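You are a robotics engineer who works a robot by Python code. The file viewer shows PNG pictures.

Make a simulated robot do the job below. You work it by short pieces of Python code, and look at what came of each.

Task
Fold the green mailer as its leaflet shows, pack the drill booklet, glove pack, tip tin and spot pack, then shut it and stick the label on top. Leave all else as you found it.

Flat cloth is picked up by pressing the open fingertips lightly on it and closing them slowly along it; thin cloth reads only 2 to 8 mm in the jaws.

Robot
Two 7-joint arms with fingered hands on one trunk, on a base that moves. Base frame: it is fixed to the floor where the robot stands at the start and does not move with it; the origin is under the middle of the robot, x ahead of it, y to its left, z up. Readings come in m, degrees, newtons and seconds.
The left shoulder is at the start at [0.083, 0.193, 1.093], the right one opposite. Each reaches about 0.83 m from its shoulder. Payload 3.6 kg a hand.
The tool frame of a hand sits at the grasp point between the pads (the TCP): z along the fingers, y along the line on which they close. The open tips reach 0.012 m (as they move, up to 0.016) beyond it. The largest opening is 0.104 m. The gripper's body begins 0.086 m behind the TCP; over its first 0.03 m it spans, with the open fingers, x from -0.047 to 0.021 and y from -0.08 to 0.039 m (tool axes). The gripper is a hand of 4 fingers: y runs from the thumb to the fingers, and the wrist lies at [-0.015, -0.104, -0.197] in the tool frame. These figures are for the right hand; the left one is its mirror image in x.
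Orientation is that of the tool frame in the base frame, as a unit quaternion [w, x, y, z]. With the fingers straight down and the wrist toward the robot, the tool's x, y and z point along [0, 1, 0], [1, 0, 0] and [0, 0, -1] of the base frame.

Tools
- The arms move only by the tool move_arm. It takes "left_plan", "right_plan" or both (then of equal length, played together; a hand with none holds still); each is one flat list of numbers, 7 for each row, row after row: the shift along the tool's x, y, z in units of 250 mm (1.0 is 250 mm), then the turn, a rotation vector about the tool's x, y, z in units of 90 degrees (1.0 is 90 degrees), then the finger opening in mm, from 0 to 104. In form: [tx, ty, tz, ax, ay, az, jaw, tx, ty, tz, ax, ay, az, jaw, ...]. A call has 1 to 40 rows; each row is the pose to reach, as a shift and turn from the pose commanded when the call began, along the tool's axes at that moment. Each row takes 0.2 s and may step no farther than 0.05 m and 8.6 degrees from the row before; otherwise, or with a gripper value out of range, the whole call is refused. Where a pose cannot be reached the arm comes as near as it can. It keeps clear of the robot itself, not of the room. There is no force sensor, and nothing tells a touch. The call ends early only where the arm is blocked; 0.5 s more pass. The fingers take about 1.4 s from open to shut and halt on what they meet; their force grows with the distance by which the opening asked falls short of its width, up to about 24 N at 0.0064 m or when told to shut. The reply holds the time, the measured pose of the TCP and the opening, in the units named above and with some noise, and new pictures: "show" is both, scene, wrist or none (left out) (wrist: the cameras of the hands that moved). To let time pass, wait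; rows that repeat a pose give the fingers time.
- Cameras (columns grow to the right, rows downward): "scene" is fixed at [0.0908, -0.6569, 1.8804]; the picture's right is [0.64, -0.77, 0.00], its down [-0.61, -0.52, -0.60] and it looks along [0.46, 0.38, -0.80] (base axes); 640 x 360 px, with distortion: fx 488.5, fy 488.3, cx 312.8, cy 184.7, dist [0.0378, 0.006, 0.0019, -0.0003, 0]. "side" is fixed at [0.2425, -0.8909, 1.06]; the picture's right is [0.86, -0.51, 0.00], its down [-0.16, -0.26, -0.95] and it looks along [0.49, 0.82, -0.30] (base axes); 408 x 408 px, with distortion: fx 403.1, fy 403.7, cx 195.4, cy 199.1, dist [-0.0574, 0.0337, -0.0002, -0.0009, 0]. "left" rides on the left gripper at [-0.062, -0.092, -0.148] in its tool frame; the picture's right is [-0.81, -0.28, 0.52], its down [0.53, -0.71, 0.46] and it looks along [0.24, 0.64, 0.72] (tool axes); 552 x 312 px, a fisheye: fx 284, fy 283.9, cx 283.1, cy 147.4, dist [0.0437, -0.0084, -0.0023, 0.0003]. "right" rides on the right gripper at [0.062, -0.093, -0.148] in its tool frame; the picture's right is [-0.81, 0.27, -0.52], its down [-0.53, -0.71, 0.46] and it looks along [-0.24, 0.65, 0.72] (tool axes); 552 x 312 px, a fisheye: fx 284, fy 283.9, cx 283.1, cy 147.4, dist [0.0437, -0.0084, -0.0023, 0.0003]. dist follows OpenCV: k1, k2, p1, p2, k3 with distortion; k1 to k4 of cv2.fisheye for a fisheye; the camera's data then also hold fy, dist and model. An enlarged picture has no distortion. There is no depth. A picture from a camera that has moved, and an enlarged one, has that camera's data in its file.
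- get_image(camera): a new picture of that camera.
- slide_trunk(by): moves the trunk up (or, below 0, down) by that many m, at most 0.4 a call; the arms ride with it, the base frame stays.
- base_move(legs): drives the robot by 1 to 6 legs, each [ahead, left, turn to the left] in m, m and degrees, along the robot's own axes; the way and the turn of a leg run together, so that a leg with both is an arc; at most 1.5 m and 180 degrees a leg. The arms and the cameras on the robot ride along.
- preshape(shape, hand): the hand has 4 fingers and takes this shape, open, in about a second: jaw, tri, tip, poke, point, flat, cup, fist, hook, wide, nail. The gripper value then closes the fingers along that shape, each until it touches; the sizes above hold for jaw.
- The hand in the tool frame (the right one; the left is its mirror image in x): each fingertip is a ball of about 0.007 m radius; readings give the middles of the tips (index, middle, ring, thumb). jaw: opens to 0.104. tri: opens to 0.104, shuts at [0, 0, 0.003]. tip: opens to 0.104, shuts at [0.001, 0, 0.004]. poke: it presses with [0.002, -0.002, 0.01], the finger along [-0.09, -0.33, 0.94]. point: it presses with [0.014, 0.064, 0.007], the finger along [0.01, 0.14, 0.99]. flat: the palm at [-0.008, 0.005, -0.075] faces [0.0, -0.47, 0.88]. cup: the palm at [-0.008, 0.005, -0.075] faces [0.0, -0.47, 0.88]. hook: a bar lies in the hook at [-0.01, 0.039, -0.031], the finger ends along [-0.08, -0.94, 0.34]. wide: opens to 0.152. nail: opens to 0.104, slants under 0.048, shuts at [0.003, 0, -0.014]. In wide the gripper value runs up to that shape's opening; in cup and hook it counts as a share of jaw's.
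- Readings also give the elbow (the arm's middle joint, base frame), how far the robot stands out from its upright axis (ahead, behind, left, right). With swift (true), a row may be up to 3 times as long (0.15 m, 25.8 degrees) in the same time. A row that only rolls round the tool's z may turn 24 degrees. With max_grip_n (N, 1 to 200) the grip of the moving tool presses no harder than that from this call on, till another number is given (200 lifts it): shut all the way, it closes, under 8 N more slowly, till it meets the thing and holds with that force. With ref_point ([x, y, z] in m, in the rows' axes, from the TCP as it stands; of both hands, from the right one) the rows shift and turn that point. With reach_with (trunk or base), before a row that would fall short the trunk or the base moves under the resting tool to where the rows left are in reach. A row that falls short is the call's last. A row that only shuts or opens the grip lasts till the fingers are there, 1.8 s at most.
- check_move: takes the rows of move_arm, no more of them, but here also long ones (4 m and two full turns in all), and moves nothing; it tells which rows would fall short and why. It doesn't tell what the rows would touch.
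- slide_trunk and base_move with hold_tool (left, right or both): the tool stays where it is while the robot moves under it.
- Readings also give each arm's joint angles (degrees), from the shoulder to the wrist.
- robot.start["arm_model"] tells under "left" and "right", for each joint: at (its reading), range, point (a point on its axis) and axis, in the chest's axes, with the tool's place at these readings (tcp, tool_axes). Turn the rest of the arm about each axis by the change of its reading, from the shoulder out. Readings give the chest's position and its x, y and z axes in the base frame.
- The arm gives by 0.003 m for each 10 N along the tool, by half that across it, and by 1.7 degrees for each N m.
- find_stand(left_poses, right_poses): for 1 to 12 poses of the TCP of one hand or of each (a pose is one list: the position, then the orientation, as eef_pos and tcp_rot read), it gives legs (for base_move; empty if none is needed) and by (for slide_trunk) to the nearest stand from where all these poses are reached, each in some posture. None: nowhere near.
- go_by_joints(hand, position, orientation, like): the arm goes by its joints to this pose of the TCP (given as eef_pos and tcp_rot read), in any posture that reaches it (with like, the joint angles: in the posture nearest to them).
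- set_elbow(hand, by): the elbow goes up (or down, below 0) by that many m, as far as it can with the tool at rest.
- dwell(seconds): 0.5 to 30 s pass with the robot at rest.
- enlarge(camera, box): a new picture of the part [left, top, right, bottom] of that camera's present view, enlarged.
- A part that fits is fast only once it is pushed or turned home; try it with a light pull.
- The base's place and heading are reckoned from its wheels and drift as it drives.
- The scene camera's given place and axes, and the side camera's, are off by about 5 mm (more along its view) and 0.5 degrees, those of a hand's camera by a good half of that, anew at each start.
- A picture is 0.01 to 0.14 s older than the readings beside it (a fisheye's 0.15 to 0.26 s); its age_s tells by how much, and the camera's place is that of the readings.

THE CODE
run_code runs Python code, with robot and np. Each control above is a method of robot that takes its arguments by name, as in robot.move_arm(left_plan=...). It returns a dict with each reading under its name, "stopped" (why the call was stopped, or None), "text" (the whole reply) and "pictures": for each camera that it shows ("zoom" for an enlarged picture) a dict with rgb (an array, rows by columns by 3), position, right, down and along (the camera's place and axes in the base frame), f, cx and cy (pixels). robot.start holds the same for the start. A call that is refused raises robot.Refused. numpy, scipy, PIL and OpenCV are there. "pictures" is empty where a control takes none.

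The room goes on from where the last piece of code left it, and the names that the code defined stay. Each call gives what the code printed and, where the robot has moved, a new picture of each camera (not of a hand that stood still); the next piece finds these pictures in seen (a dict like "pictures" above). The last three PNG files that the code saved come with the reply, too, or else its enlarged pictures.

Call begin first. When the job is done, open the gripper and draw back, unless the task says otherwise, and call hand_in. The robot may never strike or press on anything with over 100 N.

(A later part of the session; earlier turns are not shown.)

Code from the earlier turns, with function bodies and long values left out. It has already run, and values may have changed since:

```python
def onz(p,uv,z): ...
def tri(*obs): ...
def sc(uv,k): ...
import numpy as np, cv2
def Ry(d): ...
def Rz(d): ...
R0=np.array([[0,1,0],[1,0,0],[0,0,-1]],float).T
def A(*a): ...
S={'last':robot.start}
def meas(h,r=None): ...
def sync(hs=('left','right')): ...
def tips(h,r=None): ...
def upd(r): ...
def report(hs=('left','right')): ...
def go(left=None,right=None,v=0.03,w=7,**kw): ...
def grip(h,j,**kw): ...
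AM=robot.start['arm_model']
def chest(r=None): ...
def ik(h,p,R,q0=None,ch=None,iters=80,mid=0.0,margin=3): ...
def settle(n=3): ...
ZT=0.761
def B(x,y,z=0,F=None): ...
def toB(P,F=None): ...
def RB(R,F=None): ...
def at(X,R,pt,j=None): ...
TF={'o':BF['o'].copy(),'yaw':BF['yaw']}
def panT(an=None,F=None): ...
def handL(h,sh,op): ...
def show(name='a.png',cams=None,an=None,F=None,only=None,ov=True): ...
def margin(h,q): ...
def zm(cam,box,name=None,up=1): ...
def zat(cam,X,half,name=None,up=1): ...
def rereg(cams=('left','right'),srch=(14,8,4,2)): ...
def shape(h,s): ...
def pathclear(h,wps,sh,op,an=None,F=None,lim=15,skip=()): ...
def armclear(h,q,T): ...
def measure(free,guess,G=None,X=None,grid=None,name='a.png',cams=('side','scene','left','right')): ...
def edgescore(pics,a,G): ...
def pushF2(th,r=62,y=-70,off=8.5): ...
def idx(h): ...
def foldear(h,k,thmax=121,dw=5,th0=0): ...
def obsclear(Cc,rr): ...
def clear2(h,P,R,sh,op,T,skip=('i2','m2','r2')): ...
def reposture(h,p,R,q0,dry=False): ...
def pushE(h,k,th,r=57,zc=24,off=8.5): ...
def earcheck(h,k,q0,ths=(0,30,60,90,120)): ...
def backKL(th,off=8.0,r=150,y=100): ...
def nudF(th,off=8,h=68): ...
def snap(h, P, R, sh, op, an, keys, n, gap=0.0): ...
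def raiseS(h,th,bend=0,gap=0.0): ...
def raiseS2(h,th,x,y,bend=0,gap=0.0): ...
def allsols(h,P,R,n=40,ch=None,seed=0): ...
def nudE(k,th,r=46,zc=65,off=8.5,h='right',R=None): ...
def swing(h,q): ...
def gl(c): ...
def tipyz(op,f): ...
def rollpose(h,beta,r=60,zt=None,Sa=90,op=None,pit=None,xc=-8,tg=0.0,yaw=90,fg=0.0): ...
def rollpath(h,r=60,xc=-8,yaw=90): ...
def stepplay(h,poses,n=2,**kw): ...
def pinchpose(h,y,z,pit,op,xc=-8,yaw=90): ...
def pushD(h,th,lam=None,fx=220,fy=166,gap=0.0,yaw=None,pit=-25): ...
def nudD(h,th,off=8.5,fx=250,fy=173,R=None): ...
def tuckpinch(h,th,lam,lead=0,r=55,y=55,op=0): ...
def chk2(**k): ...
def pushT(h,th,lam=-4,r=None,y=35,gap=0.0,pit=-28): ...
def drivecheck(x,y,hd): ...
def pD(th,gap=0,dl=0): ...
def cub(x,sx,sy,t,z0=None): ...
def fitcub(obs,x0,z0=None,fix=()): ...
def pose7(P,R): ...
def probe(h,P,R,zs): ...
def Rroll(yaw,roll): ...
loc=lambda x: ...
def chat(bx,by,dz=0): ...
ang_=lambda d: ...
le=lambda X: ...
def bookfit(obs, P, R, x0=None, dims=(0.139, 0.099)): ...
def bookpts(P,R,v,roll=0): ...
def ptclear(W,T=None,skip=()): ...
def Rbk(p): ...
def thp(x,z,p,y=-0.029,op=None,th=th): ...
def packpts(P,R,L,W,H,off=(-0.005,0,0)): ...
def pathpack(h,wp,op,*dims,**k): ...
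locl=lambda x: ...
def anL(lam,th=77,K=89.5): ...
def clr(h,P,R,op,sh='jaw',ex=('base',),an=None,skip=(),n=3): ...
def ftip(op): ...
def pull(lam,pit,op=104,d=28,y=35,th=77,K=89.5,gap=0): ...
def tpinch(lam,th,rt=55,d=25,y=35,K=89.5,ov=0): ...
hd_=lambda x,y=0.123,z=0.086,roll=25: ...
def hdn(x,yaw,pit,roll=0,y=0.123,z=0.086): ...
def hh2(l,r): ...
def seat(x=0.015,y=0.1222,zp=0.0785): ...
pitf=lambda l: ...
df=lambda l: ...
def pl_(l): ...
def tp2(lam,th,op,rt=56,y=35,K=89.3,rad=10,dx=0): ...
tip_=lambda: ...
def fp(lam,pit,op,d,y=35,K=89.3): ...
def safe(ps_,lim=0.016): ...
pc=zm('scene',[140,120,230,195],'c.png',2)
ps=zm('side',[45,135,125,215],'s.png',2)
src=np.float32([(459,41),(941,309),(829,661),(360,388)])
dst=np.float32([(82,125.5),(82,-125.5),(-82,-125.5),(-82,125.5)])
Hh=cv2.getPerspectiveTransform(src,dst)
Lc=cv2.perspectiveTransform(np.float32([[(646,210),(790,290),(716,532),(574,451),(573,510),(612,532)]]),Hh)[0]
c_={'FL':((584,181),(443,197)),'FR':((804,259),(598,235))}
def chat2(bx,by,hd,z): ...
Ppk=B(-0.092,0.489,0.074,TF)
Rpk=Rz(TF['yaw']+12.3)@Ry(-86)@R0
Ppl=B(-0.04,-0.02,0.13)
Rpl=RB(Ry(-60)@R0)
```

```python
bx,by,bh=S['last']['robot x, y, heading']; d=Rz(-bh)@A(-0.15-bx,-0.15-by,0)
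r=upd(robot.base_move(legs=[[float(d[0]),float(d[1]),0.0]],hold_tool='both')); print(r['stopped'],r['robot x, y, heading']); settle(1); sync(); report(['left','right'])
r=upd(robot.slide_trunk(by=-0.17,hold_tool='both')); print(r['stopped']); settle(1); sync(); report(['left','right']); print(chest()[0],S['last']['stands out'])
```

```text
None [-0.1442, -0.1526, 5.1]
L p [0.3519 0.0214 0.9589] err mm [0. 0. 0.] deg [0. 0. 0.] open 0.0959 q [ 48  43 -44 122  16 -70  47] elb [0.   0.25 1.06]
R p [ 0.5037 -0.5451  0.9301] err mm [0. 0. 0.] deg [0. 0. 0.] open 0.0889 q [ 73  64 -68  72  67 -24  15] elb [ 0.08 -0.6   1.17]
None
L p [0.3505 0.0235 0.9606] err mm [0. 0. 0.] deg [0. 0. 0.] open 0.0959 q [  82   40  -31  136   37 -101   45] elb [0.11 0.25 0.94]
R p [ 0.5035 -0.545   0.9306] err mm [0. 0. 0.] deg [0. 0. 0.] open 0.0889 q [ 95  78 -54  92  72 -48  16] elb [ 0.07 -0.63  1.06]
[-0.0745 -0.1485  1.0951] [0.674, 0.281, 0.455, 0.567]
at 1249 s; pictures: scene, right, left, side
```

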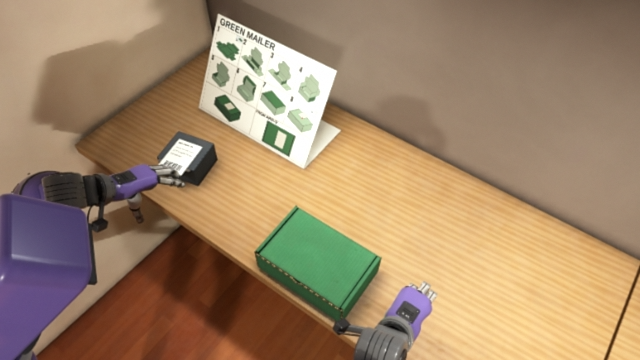

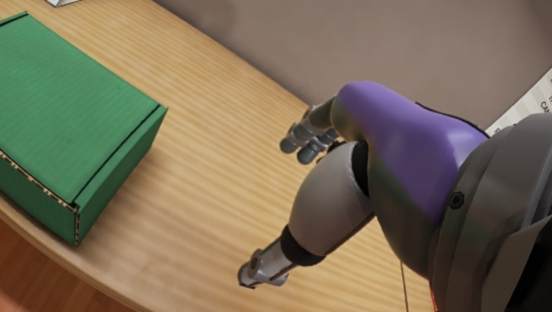

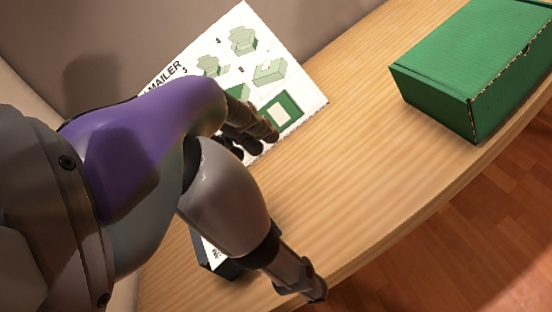

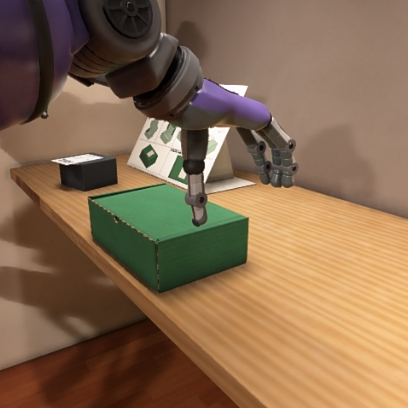

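```python
rereg(('left','right'))
shape('left','tip'); grip('left',40); P,R=meas('left'); print(np.round((tips('left')-P)@R*1000,1).tolist())
LY=TF['yaw']+12.6; Ppk=B(-0.092,0.476,0.074,TF); back=Rz(LY)@A(-1,0,0)
wl=[(Ppk+back*0.09+A(0,0,0.08),Rz(LY)@Ry(-35)@R0,None),(Ppk+back*0.06+A(0,0,0.03),Rz(LY)@Ry(-55)@R0,None)]
print(chk2(left=wl)); cs=pathclear('left',wl,'tip',40)
if min(c[0] for c in cs)>20: go(left=wl,v=0.02,w=5); settle(1)
pc=zm('scene',[140,120,230,195],'c.png',2); ps=zm('side',[45,135,125,215],'s.png',2); pw=zat('left',B(-0.045,0.488,0.074,TF),110,'w.png',2)
```

```text
n [204, 237] med res mm 0.50 weak: []
box in table frame [-66.3   2.4   0. ] yaw 0.5 {} {'F': 89.9, 'K': 89.3, 'lid': 91.5, 'tuck': 89.5, 'eFL': 90.0, 'eKL': 90.0, 'dL': 96.7, 'SL': 90.3, 'PL': 90.1, 'IL': 90.1, 'eFR': 90.0, 'eKR': 90.0, 'dR': 99.5, 'SR': 90.0, 'PR': 90.0, 'IR': 90.0}
n [146, 154] med res mm 0.49 weak: []
box in table frame [-63.9   1.2   0. ] yaw 0.7 {} {'F': 89.9, 'K': 89.3, 'lid': 91.5, 'tuck': 89.5, 'eFL': 90.0, 'eKL': 90.0, 'dL': 96.7, 'SL': 90.3, 'PL': 90.1, 'IL': 90.1, 'eFR': 90.0, 'eKR': 90.0, 'dR': 99.5, 'SR': 90.0, 'PR': 90.0, 'IR': 90.0}
drift step [ 2.4 -1.   0. ] 0.23
L p [0.3505 0.0235 0.9602] err mm [ 0.   0.  -0.4] deg [0. 0. 0.] open 0.0417 q [  82   40  -31  136   37 -101   45] elb [0.11 0.25 0.94]
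[[0.5, 27.4, 3.8], [9.6, -3.9, -46.9], [24.9, -7.0, -55.3], [-0.0, -27.4, 2.8]]
every row is in reach /5
left min clearance (57.2, 'holder', 'i2') at 12 of 13
L p [0.4077 0.1543 0.8658] err mm [ 0.8 -1.6  0.8] deg [-0.2 -0.2  0.2] open 0.0413 q [ 40  47 -29 125 -41 -57  80] elb [-0.04  0.27  0.86]
at 1260 s; pictures: scene, left, side, c.png, s.png, w.png
```

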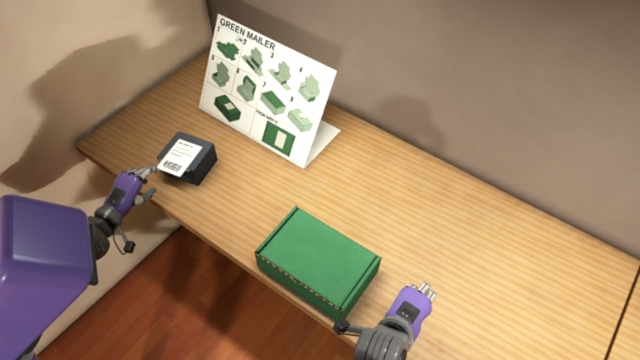

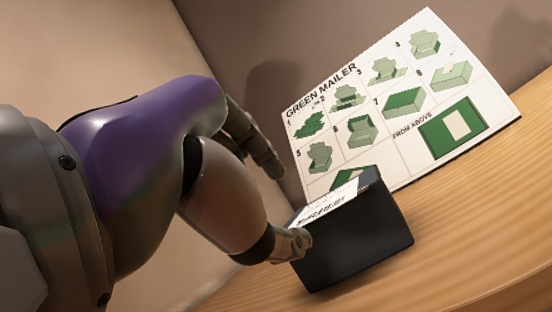

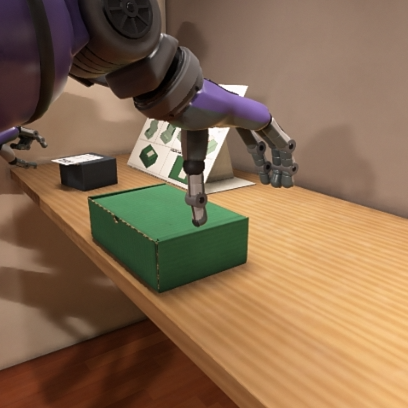

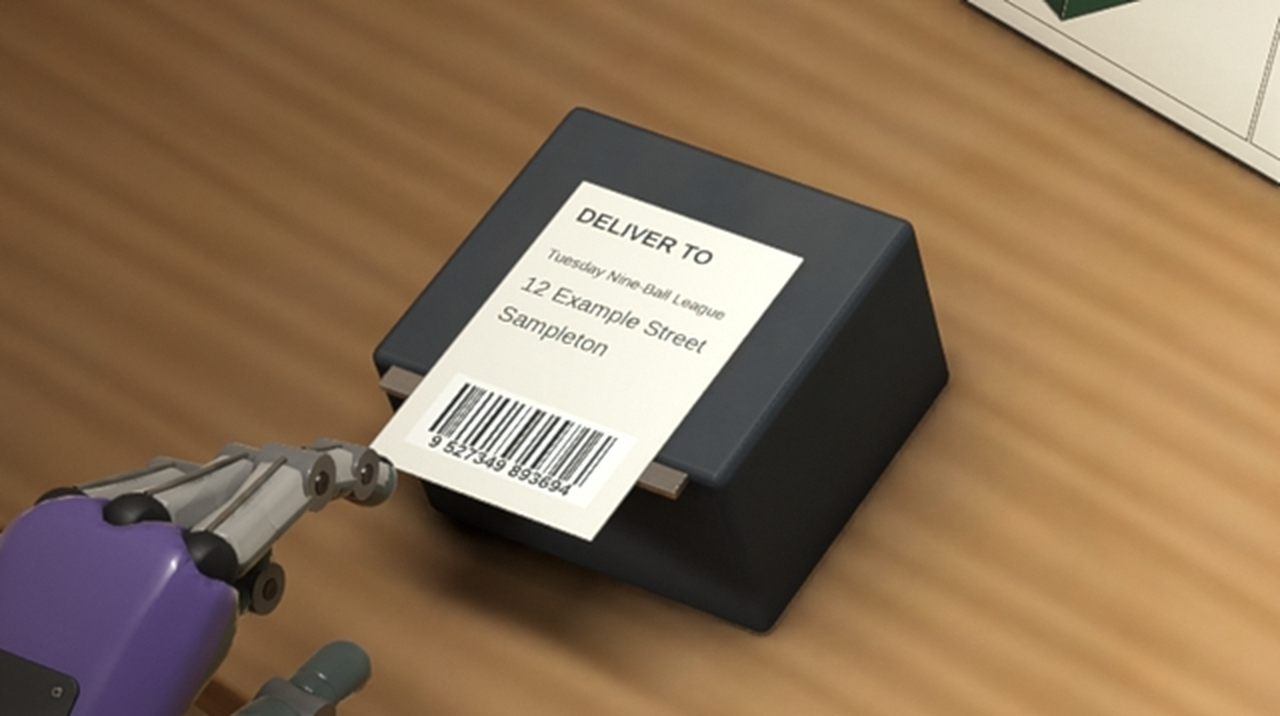

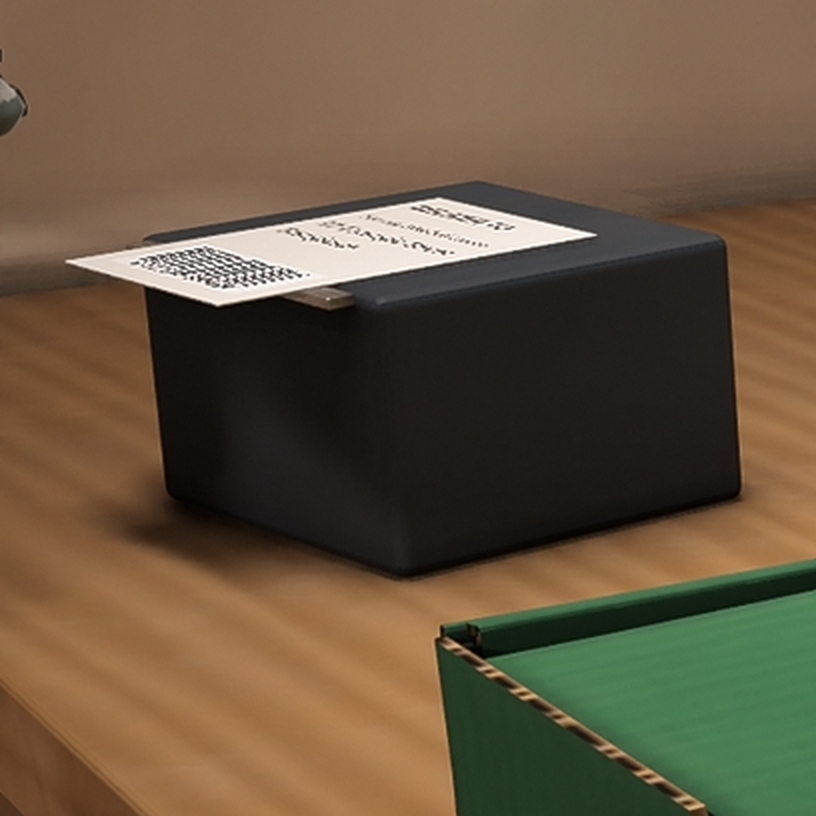

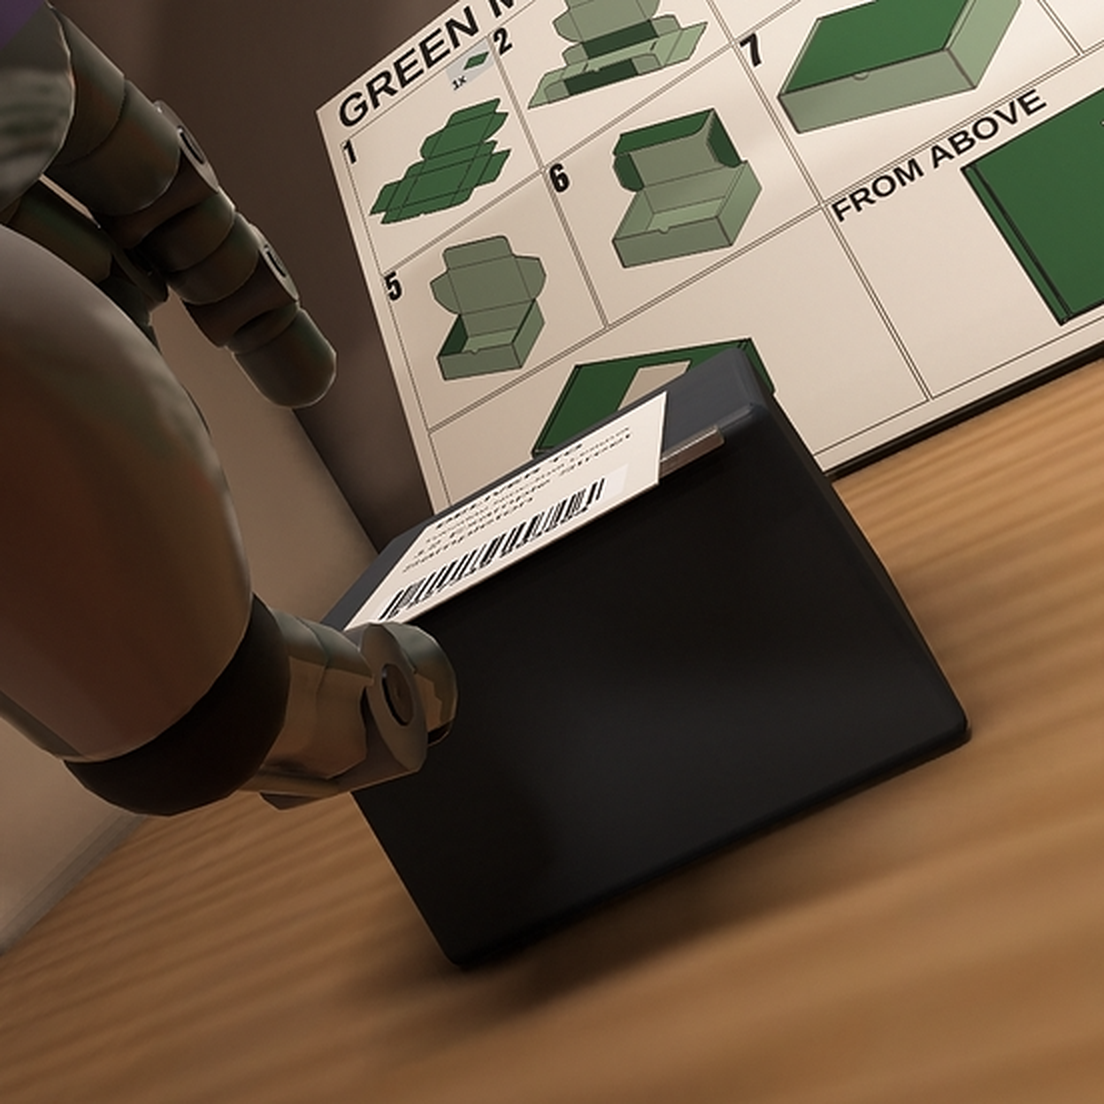

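```python
ol=[(pc,2,uv,c) for uv,c in[((584,181),(1,1,1)),((804,259),(1,-1,1)),((592,542),(-1,-1,1))]]+[(ps,2,uv,c) for uv,c in[((443,197),(1,1,1)),((598,235),(1,-1,1)),((65,263),(-1,1,1)),((219,306),(-1,-1,1))]]+[(pw,2,uv,c) for uv,c in[((666,391),(1,-1,1)),((659,484),(-1,-1,1))]]
Lb=fitcub(ol,[0.515,0.19,17,0.113,0.075,0.074])
for k,o_ in {'NR':[(pc,(592,542)),(pw,(659,484))],'NR2':[(ps,(219,306)),(pw,(659,484))],'bar':[(pc,(679,489)),(ps,(330,298)),(pw,(723,434))]}.items():
    X,e=tri(*[(p,sc([uv],2)) for p,uv in o_]); print(k,np.round((X-A(Lb[0],Lb[1],ZT))@Rz(Lb[2])*1000,1),e)
print(LY)
Cc,rr,nm=handL('left','tip',30); print({str(n):(np.round(c*1000).astype(int).tolist(),round(r_*1000)) for c,r_,n in zip(Cc,rr,nm)})
```

```text
[0.5117 0.1897] yaw 17.4 [113.8  75.5  74.4] res mm [1.2 0.8 1.3 1.2 0.3 0.9 1.1 0.9 1. ]
NR [-58.6 -38.1  75.2] [0.0003, 0.0003]
NR2 [-56.2 -37.7  74.2] [0.0007, 0.0007]
bar [-32.  -49.8  73.4] [0.0004, 0.0003, 0.0004]
17.240211263807666
{'i0': ([-7, 30, -36], 9), 'i1': ([-3, 27, -13], 8), 'i2': ([0, 22, 4], 7), 'm0': ([10, 28, -29], 9), 'm1': ([10, 2, -31], 8), 'm2': ([9, -4, -47], 7), 'r0': ([29, 22, -34], 9), 'r1': ([26, -2, -38], 8), 'r2': ([25, -7, -55], 7), 't0': ([-2, -32, -53], 11), 't1': ([-1, -25, -19], 8), 't2': ([0, -22, 3], 7), 'palm': ([32, 24, -87], 13), 'wrist': ([15, -104, -197], 45), 'cam': ([-10, -65, -140], 9)}
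at 1260 s; pictures: none, as the robot has not moved
```

```python
LL=lambda x,y,z:A(Lb[0],Lb[1],ZT)+Rz(Lb[2])@A(x,y,z)/1000
Rpk=Rz(Lb[2])@Ry(-88)@R0; tipc=A(0,0,0.0035)
wl=[at(LL(-95,0,85),Rz(Lb[2])@Ry(-72)@R0,tipc,30),at(LL(-80,0,74.2),Rpk,tipc,30)]
wl2=[at(LL(-46,0,74.2),Rpk,tipc,None)]
print(chk2(left=wl+wl2)); cs=pathclear('left',wl,'tip',30)
q,e=ik('left',wl2[0][0],Rpk,np.array(S['last']['left_joint angles']),mid=0.1); print(np.round(q),armclear('left',q,panT()),clear2('left',wl2[0][0],Rpk,'tip',30,panT(),('i2','t2','i1','t1')))
if min(c[0] for c in cs)>8: go(left=wl,v=0.012,w=4); settle(1); print(locl(Lb))
ps=zm('side',[15,125,115,225],'s.png',2); pw=zat('left',LL(-50,0,74),110,'w.png',1)
```

```text
every row is in reach /5
left min clearance (19.4, 'holder', 't2') at 5 of 6
[  53.   37.  -46.   82. -101.  -66.  135.] (84, 'table') (-7.5, 'holder', 't2')
L p [0.4316 0.1622 0.835 ] err mm [-0.4 -2.5 -0.3] deg [-0.1  0.  -0.1] open 0.0281 q [  43   35  -37   89 -107  -62  132] elb [-0.02  0.21  0.82]
[[-80.3, -2.8, 96.0], [-131.7, 7.6, 71.8], [-140.2, 22.9, 69.0], [-82.2, -2.2, 51.0]]
at 1262 s; pictures: scene, left, side, s.png, w.png
```

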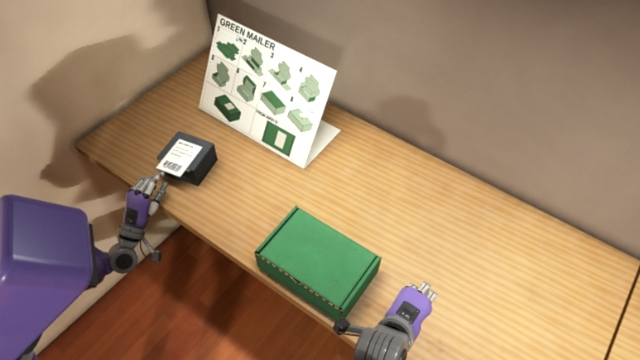

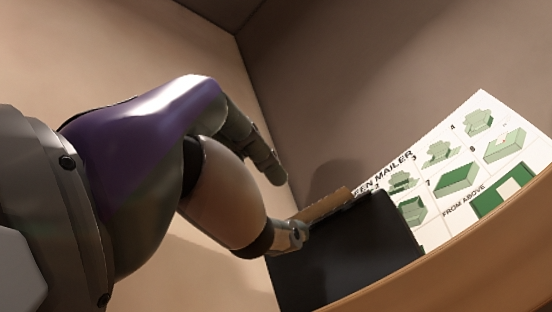

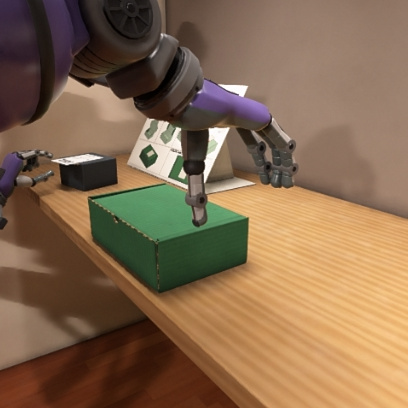

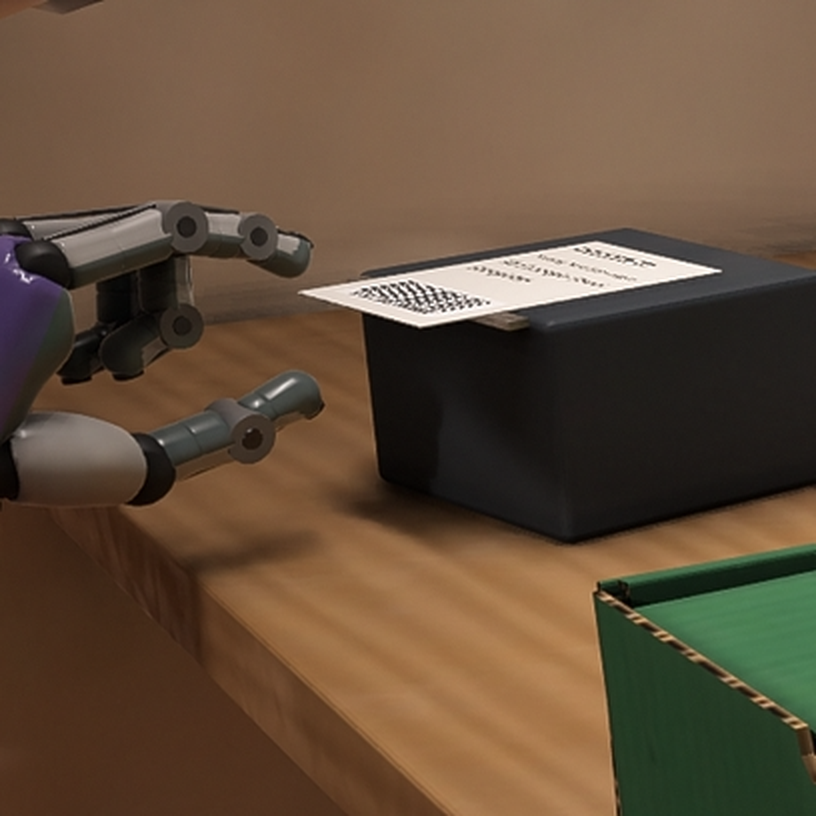

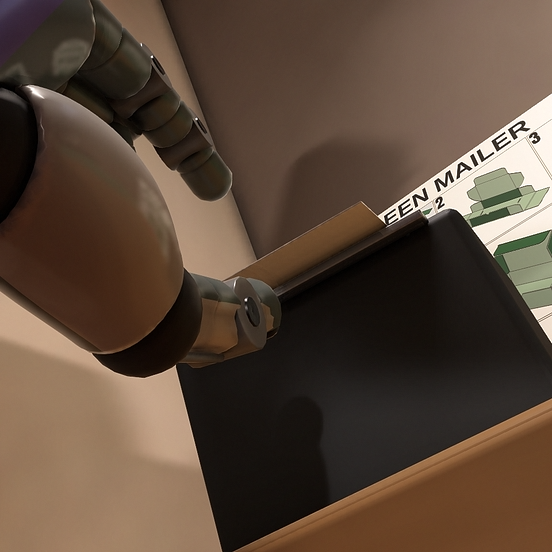

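```python
go(left=[at(LL(-45.5,1.5,74.6),Rpk,tipc,None)],v=0.007); grip('left',9); settle(1); print(locl(Lb))
ps=zm('side',[35,140,85,190],'s.png',2); pw=zat('left',LL(-50,0,74),60,'w.png',1)
```

```text
L p [0.4654 0.1744 0.8344] err mm [ 0.9 -2.1 -1.3] deg [-0.   0.1  0.1] open 0.0281 q [  49   33  -37   82 -108  -60  136] elb [0.   0.21 0.83]
L p [0.4651 0.1748 0.8342] err mm [ 0.6 -1.7 -1.5] deg [-0.1  0.2  0.1] open 0.0113 q [  49   33  -37   82 -108  -60  136] elb [0.   0.21 0.82]
[[-45.0, -1.8, 84.7], [-96.1, 9.2, 71.1], [-104.6, 24.5, 68.3], [-46.2, -0.4, 61.1]]
at 1266 s; pictures: scene, left, side, s.png, w.png
```

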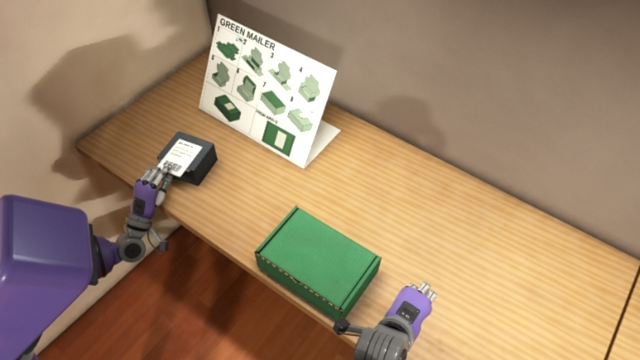

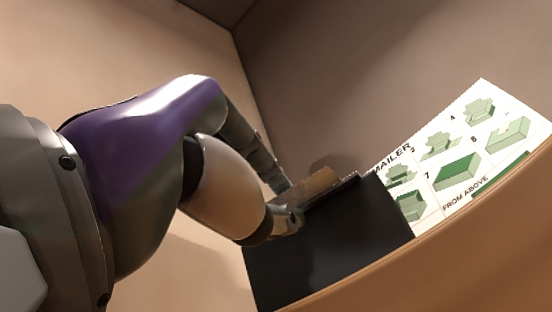

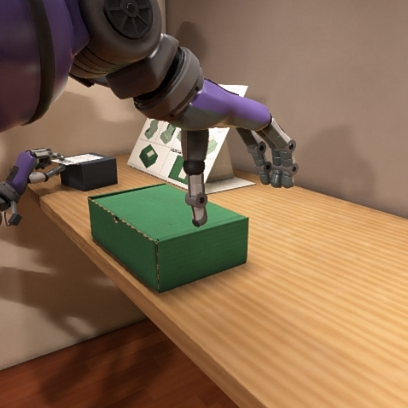

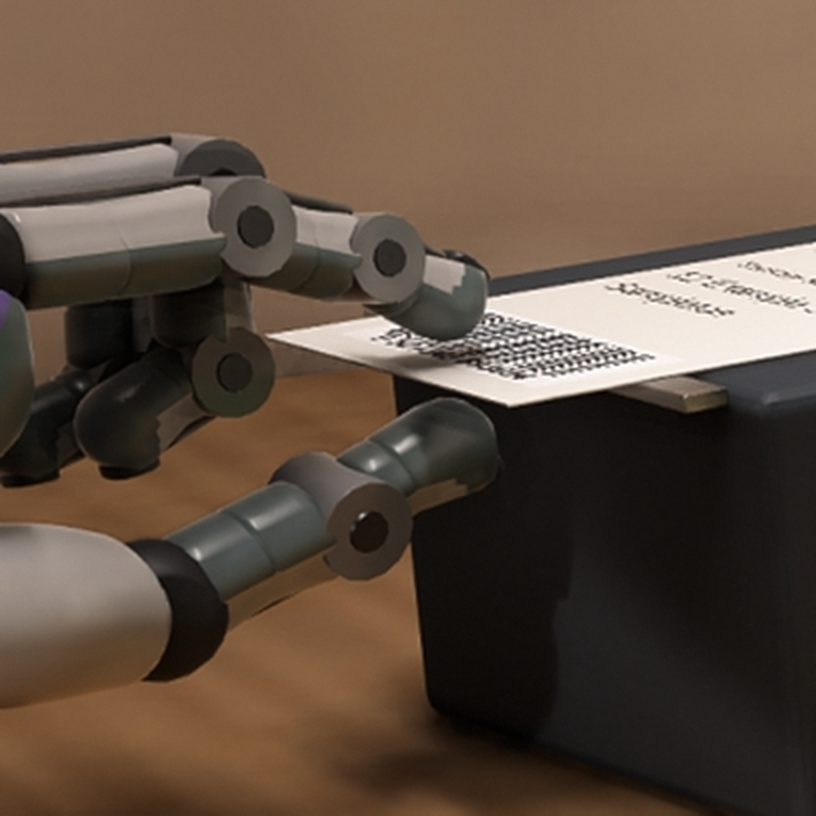

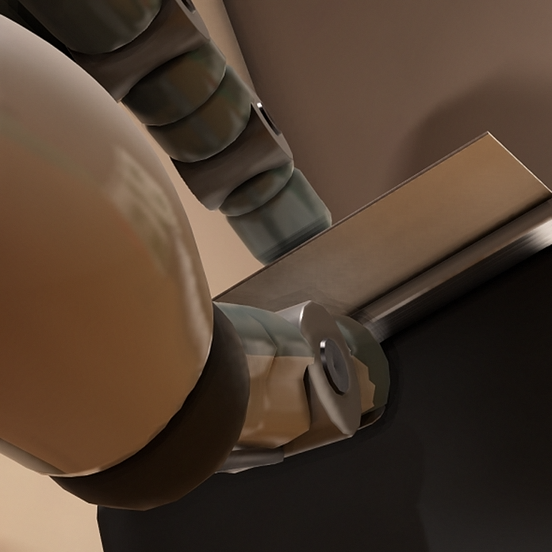

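```python
go(left=[at(LL(-45.0,1.5,76.8),Rpk,tipc,None)],v=0.004); print(locl(Lb))
grip('left',0,max_grip_n=10); settle(1); print(locl(Lb))
go(left=[at(LL(-45.0,1.5,84),Rpk,tipc,None)],v=0.003); settle(1); print(locl(Lb))
ps=zm('side',[35,130,125,220],'s.png',2); pc=zm('scene',[140,120,230,195],'c.png',1)
```

```text
L p [0.4649 0.1751 0.8376] err mm [-0.1 -1.5 -0.3] deg [-0.1  0.2  0.1] open 0.007 q [  49   33  -37   82 -107  -60  136] elb [0.   0.21 0.82]
[[-45.0, -1.4, 88.1], [-96.1, 9.6, 74.5], [-104.6, 24.9, 71.7], [-46.2, -0.0, 64.5]]
L p [0.4649 0.1753 0.8375] err mm [-0.1 -1.3 -0.4] deg [-0.1  0.3 -0. ] open 0.0001 q [  49   33  -37   82 -107  -60  136] elb [0.   0.21 0.82]
[[-44.2, -2.6, 81.3], [-103.3, 9.2, 74.8], [-111.1, 25.2, 72.1], [-46.2, -1.3, 70.4]]
L p [0.4646 0.174  0.8435] err mm [-0.4 -2.6 -1.6] deg [-0.   0.4  0.1] open 0.0001 q [  49   34  -37   84 -106  -59  134] elb [0.   0.21 0.83]
[[-44.9, -3.8, 87.3], [-107.5, 8.1, 81.9], [-116.2, 24.1, 81.4], [-46.9, -2.5, 76.4]]
at 1269 s; pictures: scene, left, side, s.png, c.png
```

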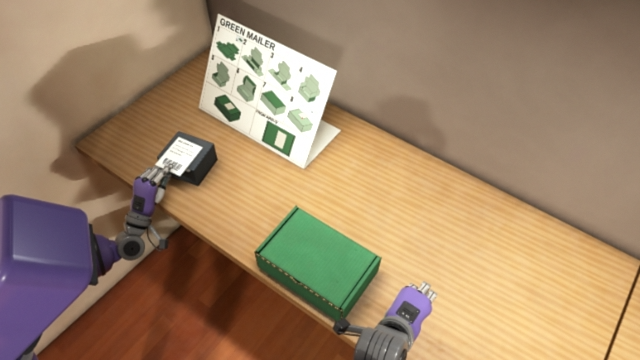

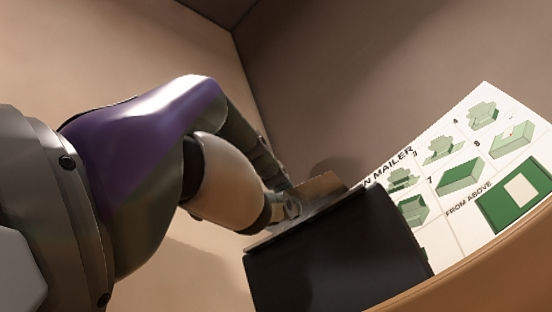

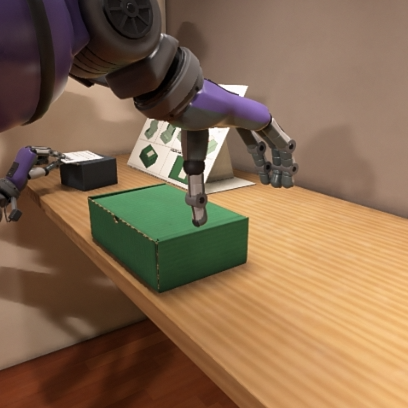

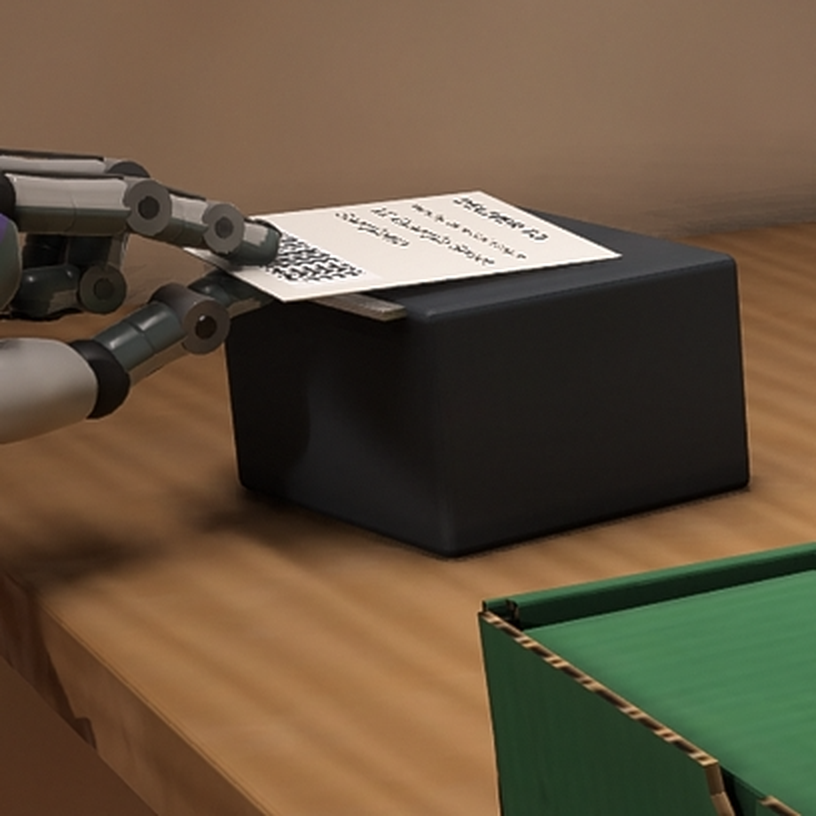

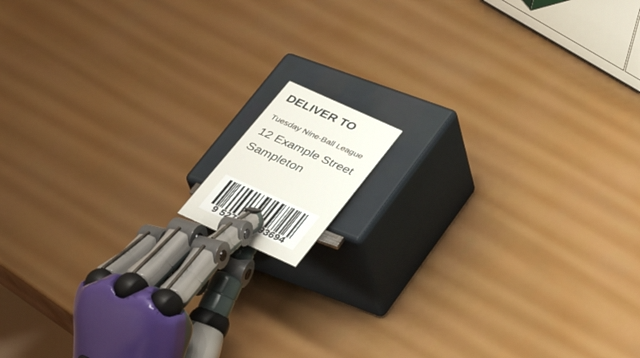

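```python
wl=[at(LL(-45,1.5,115),Rpk,tipc,None),at(LL(-55,-10,165),Rz(Lb[2]-4)@Ry(-75)@R0,tipc,None),(B(-0.075,0.24,0.175),RB(Ry(-70)@R0),None)]
print(chk2(left=wl)); cs=pathclear('left',wl,'tip',0,skip=('i2','t2','i1','t1')); print([c[0] for c in cs])
go(left=wl,v=0.012,w=3); settle(1)
P,R=meas('left'); print(np.round((tips('left')-P)@R*1000,1).tolist())
pw=zat('left',P+R@A(0,0,0.04),130,'w.png',1); ps=zat('side',P+R@A(0,0,0.04),50,'s.png',1); pc=zat('scene',P+R@A(0,0,0.04),60,'c.png',1)
```

```text
every row is in reach /6
left min clearance (6.6, 'holder', 't2') at 0 of 23
[6.6, 16.9, 27.0, 40.6, 53.9, 66.8, 79.4, 80.4, 81.7, 84.3, 89.0, 95.5, 103.5, 112.7, 122.7, 133.5, 144.9, 156.6, 157.9, 159.3, 159.9, 150.4, 141.5]
L p [ 0.4326 -0.0654  0.9339] err mm [ 1.4 -1.9 -2.1] deg [-0.2  0.1  0.2] open 0.0001 q [ 51  17 -45 119 -64 -52  68] elb [0.03 0.13 0.8 ]
[[-2.8, 4.9, 4.6], [9.0, -3.0, -57.8], [24.9, -3.8, -66.5], [-2.0, -5.5, 3.5]]
at 1276 s; pictures: scene, left, side, w.png, s.png, c.png
```

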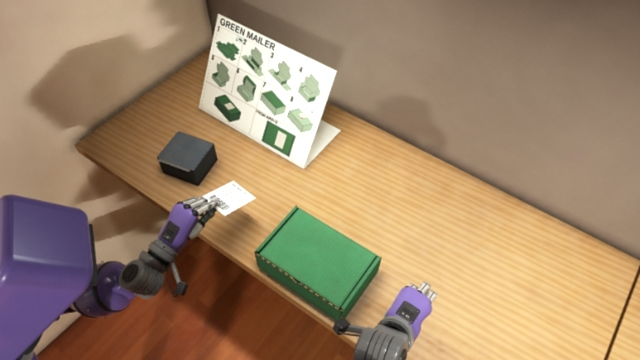

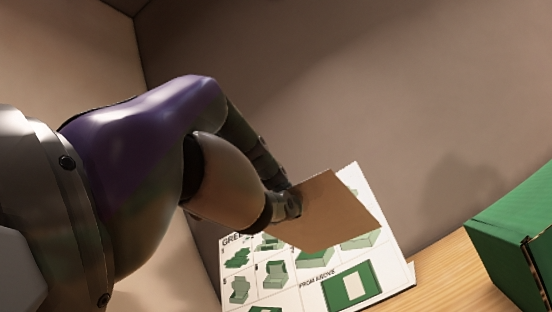

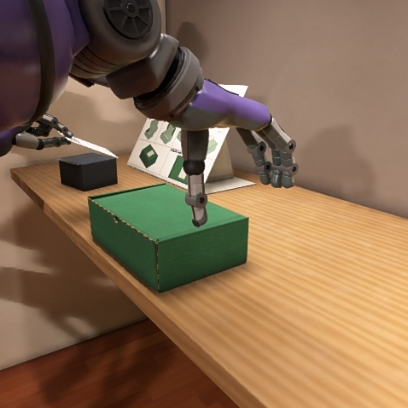

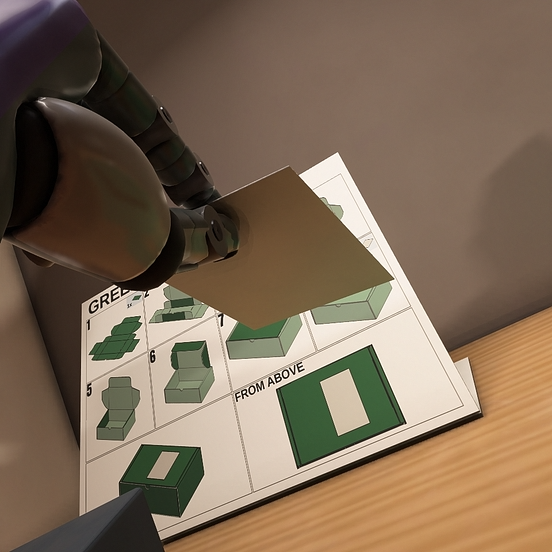

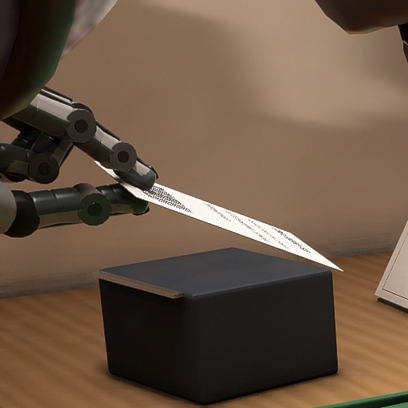

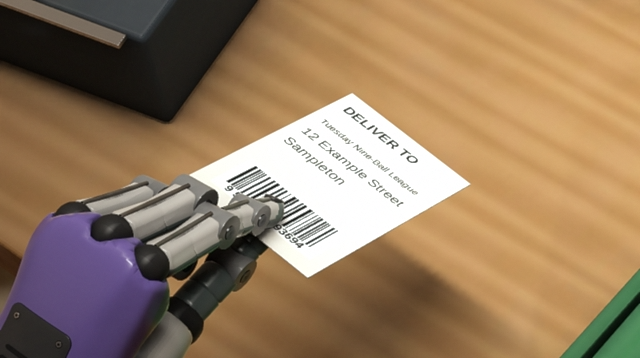

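```python
bx,by,bh=S['last']['robot x, y, heading']; d=Rz(-bh)@A(-0.14-bx,-0.39-by,0)
print(drivecheck(-0.14,-0.39,bh))
r=upd(robot.base_move(legs=[[float(d[0]),float(d[1]),0.0]],hold_tool='right')); print(r['stopped'],r['robot x, y, heading']); settle(1); sync(); report(['left','right'])
wr=[(B(0.0,-0.25,0.2),RB(Rz(40)@Ry(-5)@R0),None)]; print(chk2(right=wr)); cs=pathclear('right',wr,'jaw',88)
print(hh2((*meas('left'),'tip',0),(wr[0][0],wr[0][1],'jaw',88)))
go(right=wr,v=0.02,w=5); settle(1)
rereg(('left','right')); show('a.png')
```

```text
drive clearance (75.8, 'SL', 't2', 'left')
75.8
None [-0.1352, -0.3839, 4.6]
L p [ 0.437  -0.2977  0.9353] err mm [0. 0. 0.] deg [0. 0. 0.] open 0.0001 q [ 51  17 -44 120 -63 -52  68] elb [ 0.03 -0.11  0.8 ]
R p [ 0.5049 -0.5399  0.9311] err mm [0. 0. 0.] deg [0. 0. 0.] open 0.0889 q [101  53 -58 110  41 -74  52] elb [ 0.18 -0.78  1.01]
every row is in reach /3
right min clearance (138.5, 'SR', 't2') at 0 of 7
236
R p [ 0.5511 -0.5454  0.9608] err mm [ 0.3 -0.8 -0.2] deg [ 0.  -0.1  0.1] open 0.0889 q [112  42 -54  71  84 -73 -18] elb [ 0.22 -0.74  1.04]
n [184, 226] med res mm 0.45 weak: []
box in table frame [-66.1   2.    0. ] yaw 0.4 {} {'F': 89.9, 'K': 89.3, 'lid': 91.5, 'tuck': 89.5, 'eFL': 90.0, 'eKL': 90.0, 'dL': 96.7, 'SL': 90.3, 'PL': 90.1, 'IL': 90.1, 'eFR': 90.0, 'eKR': 90.0, 'dR': 99.5, 'SR': 90.0, 'PR': 90.0, 'IR': 90.0}
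n [107, 188] med res mm 0.33 weak: []
box in table frame [-64.2   8.7   0. ] yaw 0.3 {} {'F': 89.9, 'K': 89.3, 'lid': 91.5, 'tuck': 89.5, 'eFL': 90.0, 'eKL': 90.0, 'dL': 96.7, 'SL': 90.3, 'PL': 90.1, 'IL': 90.1, 'eFR': 90.0, 'eKR': 90.0, 'dR': 99.5, 'SR': 90.0, 'PR': 90.0, 'IR': 90.0}
drift step [1.3 6.8 0. ] -0.1
at 1284 s; pictures: scene, right, left, side, a.png
```

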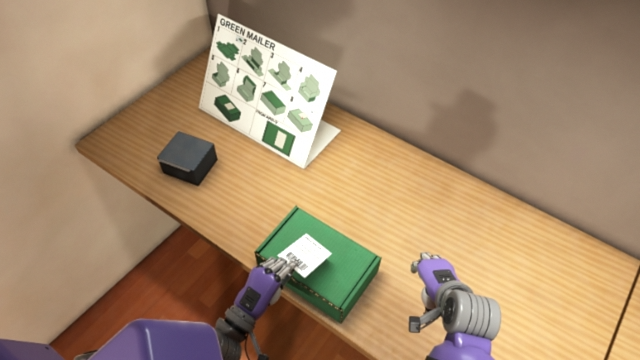

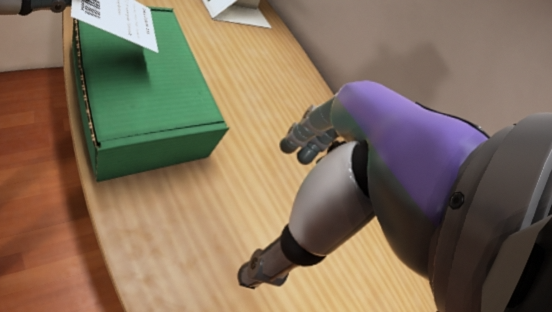

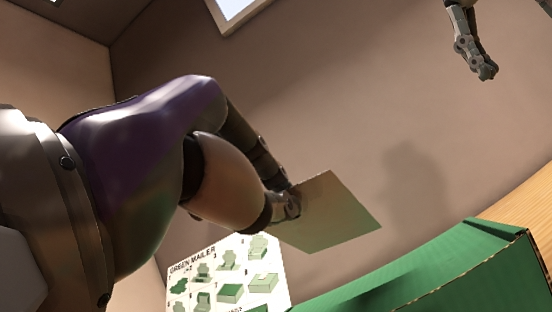

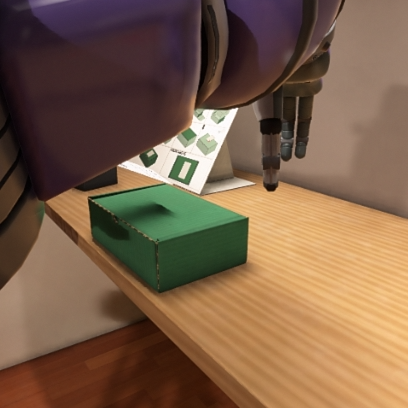

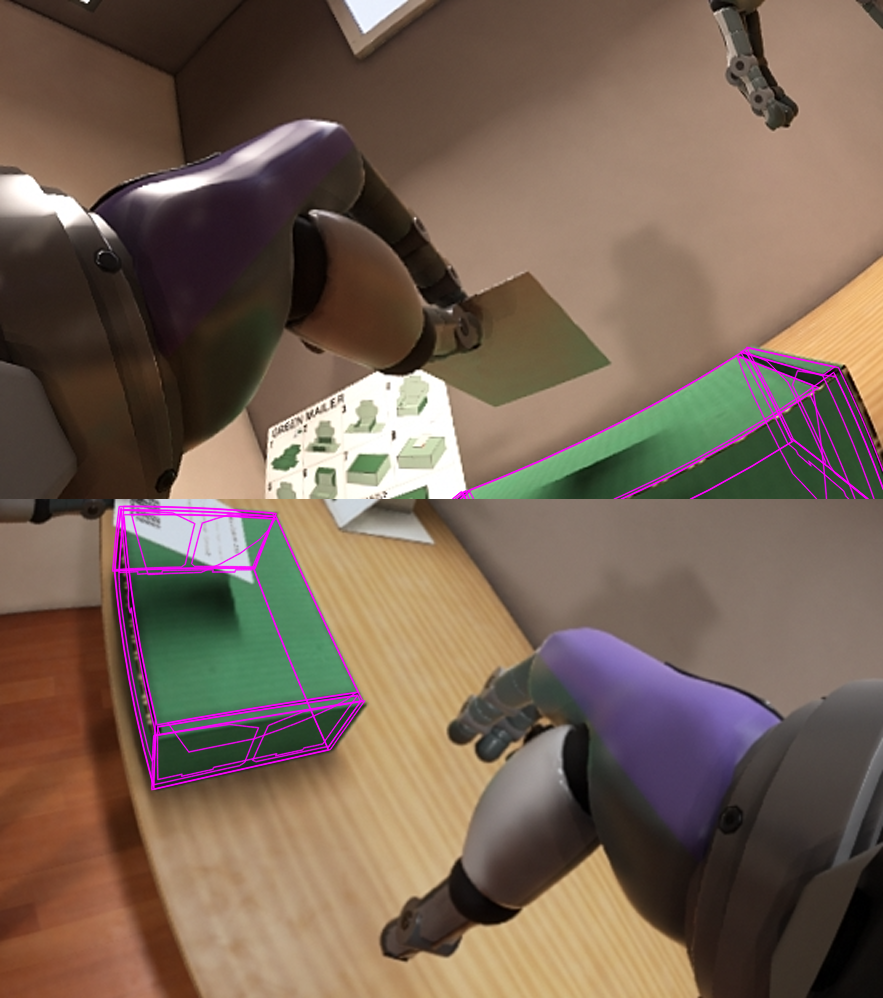

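```python
P,R=meas('left'); Xc=P+R@A(0,0,0.045)
pw=zat('left',Xc,100,'w.png',2); pc=zat('scene',Xc,55,'c.png',2); pr_=zm('right',[50,0,180,100],'r.png',1)
print(np.round((tips('left')-P)@R*1000,1).tolist())
```

```text
[[-2.8, 4.9, 4.6], [9.0, -3.0, -57.8], [24.9, -3.8, -66.5], [-2.0, -5.5, 3.5]]
at 1284 s; pictures: w.png, c.png, r.png
```

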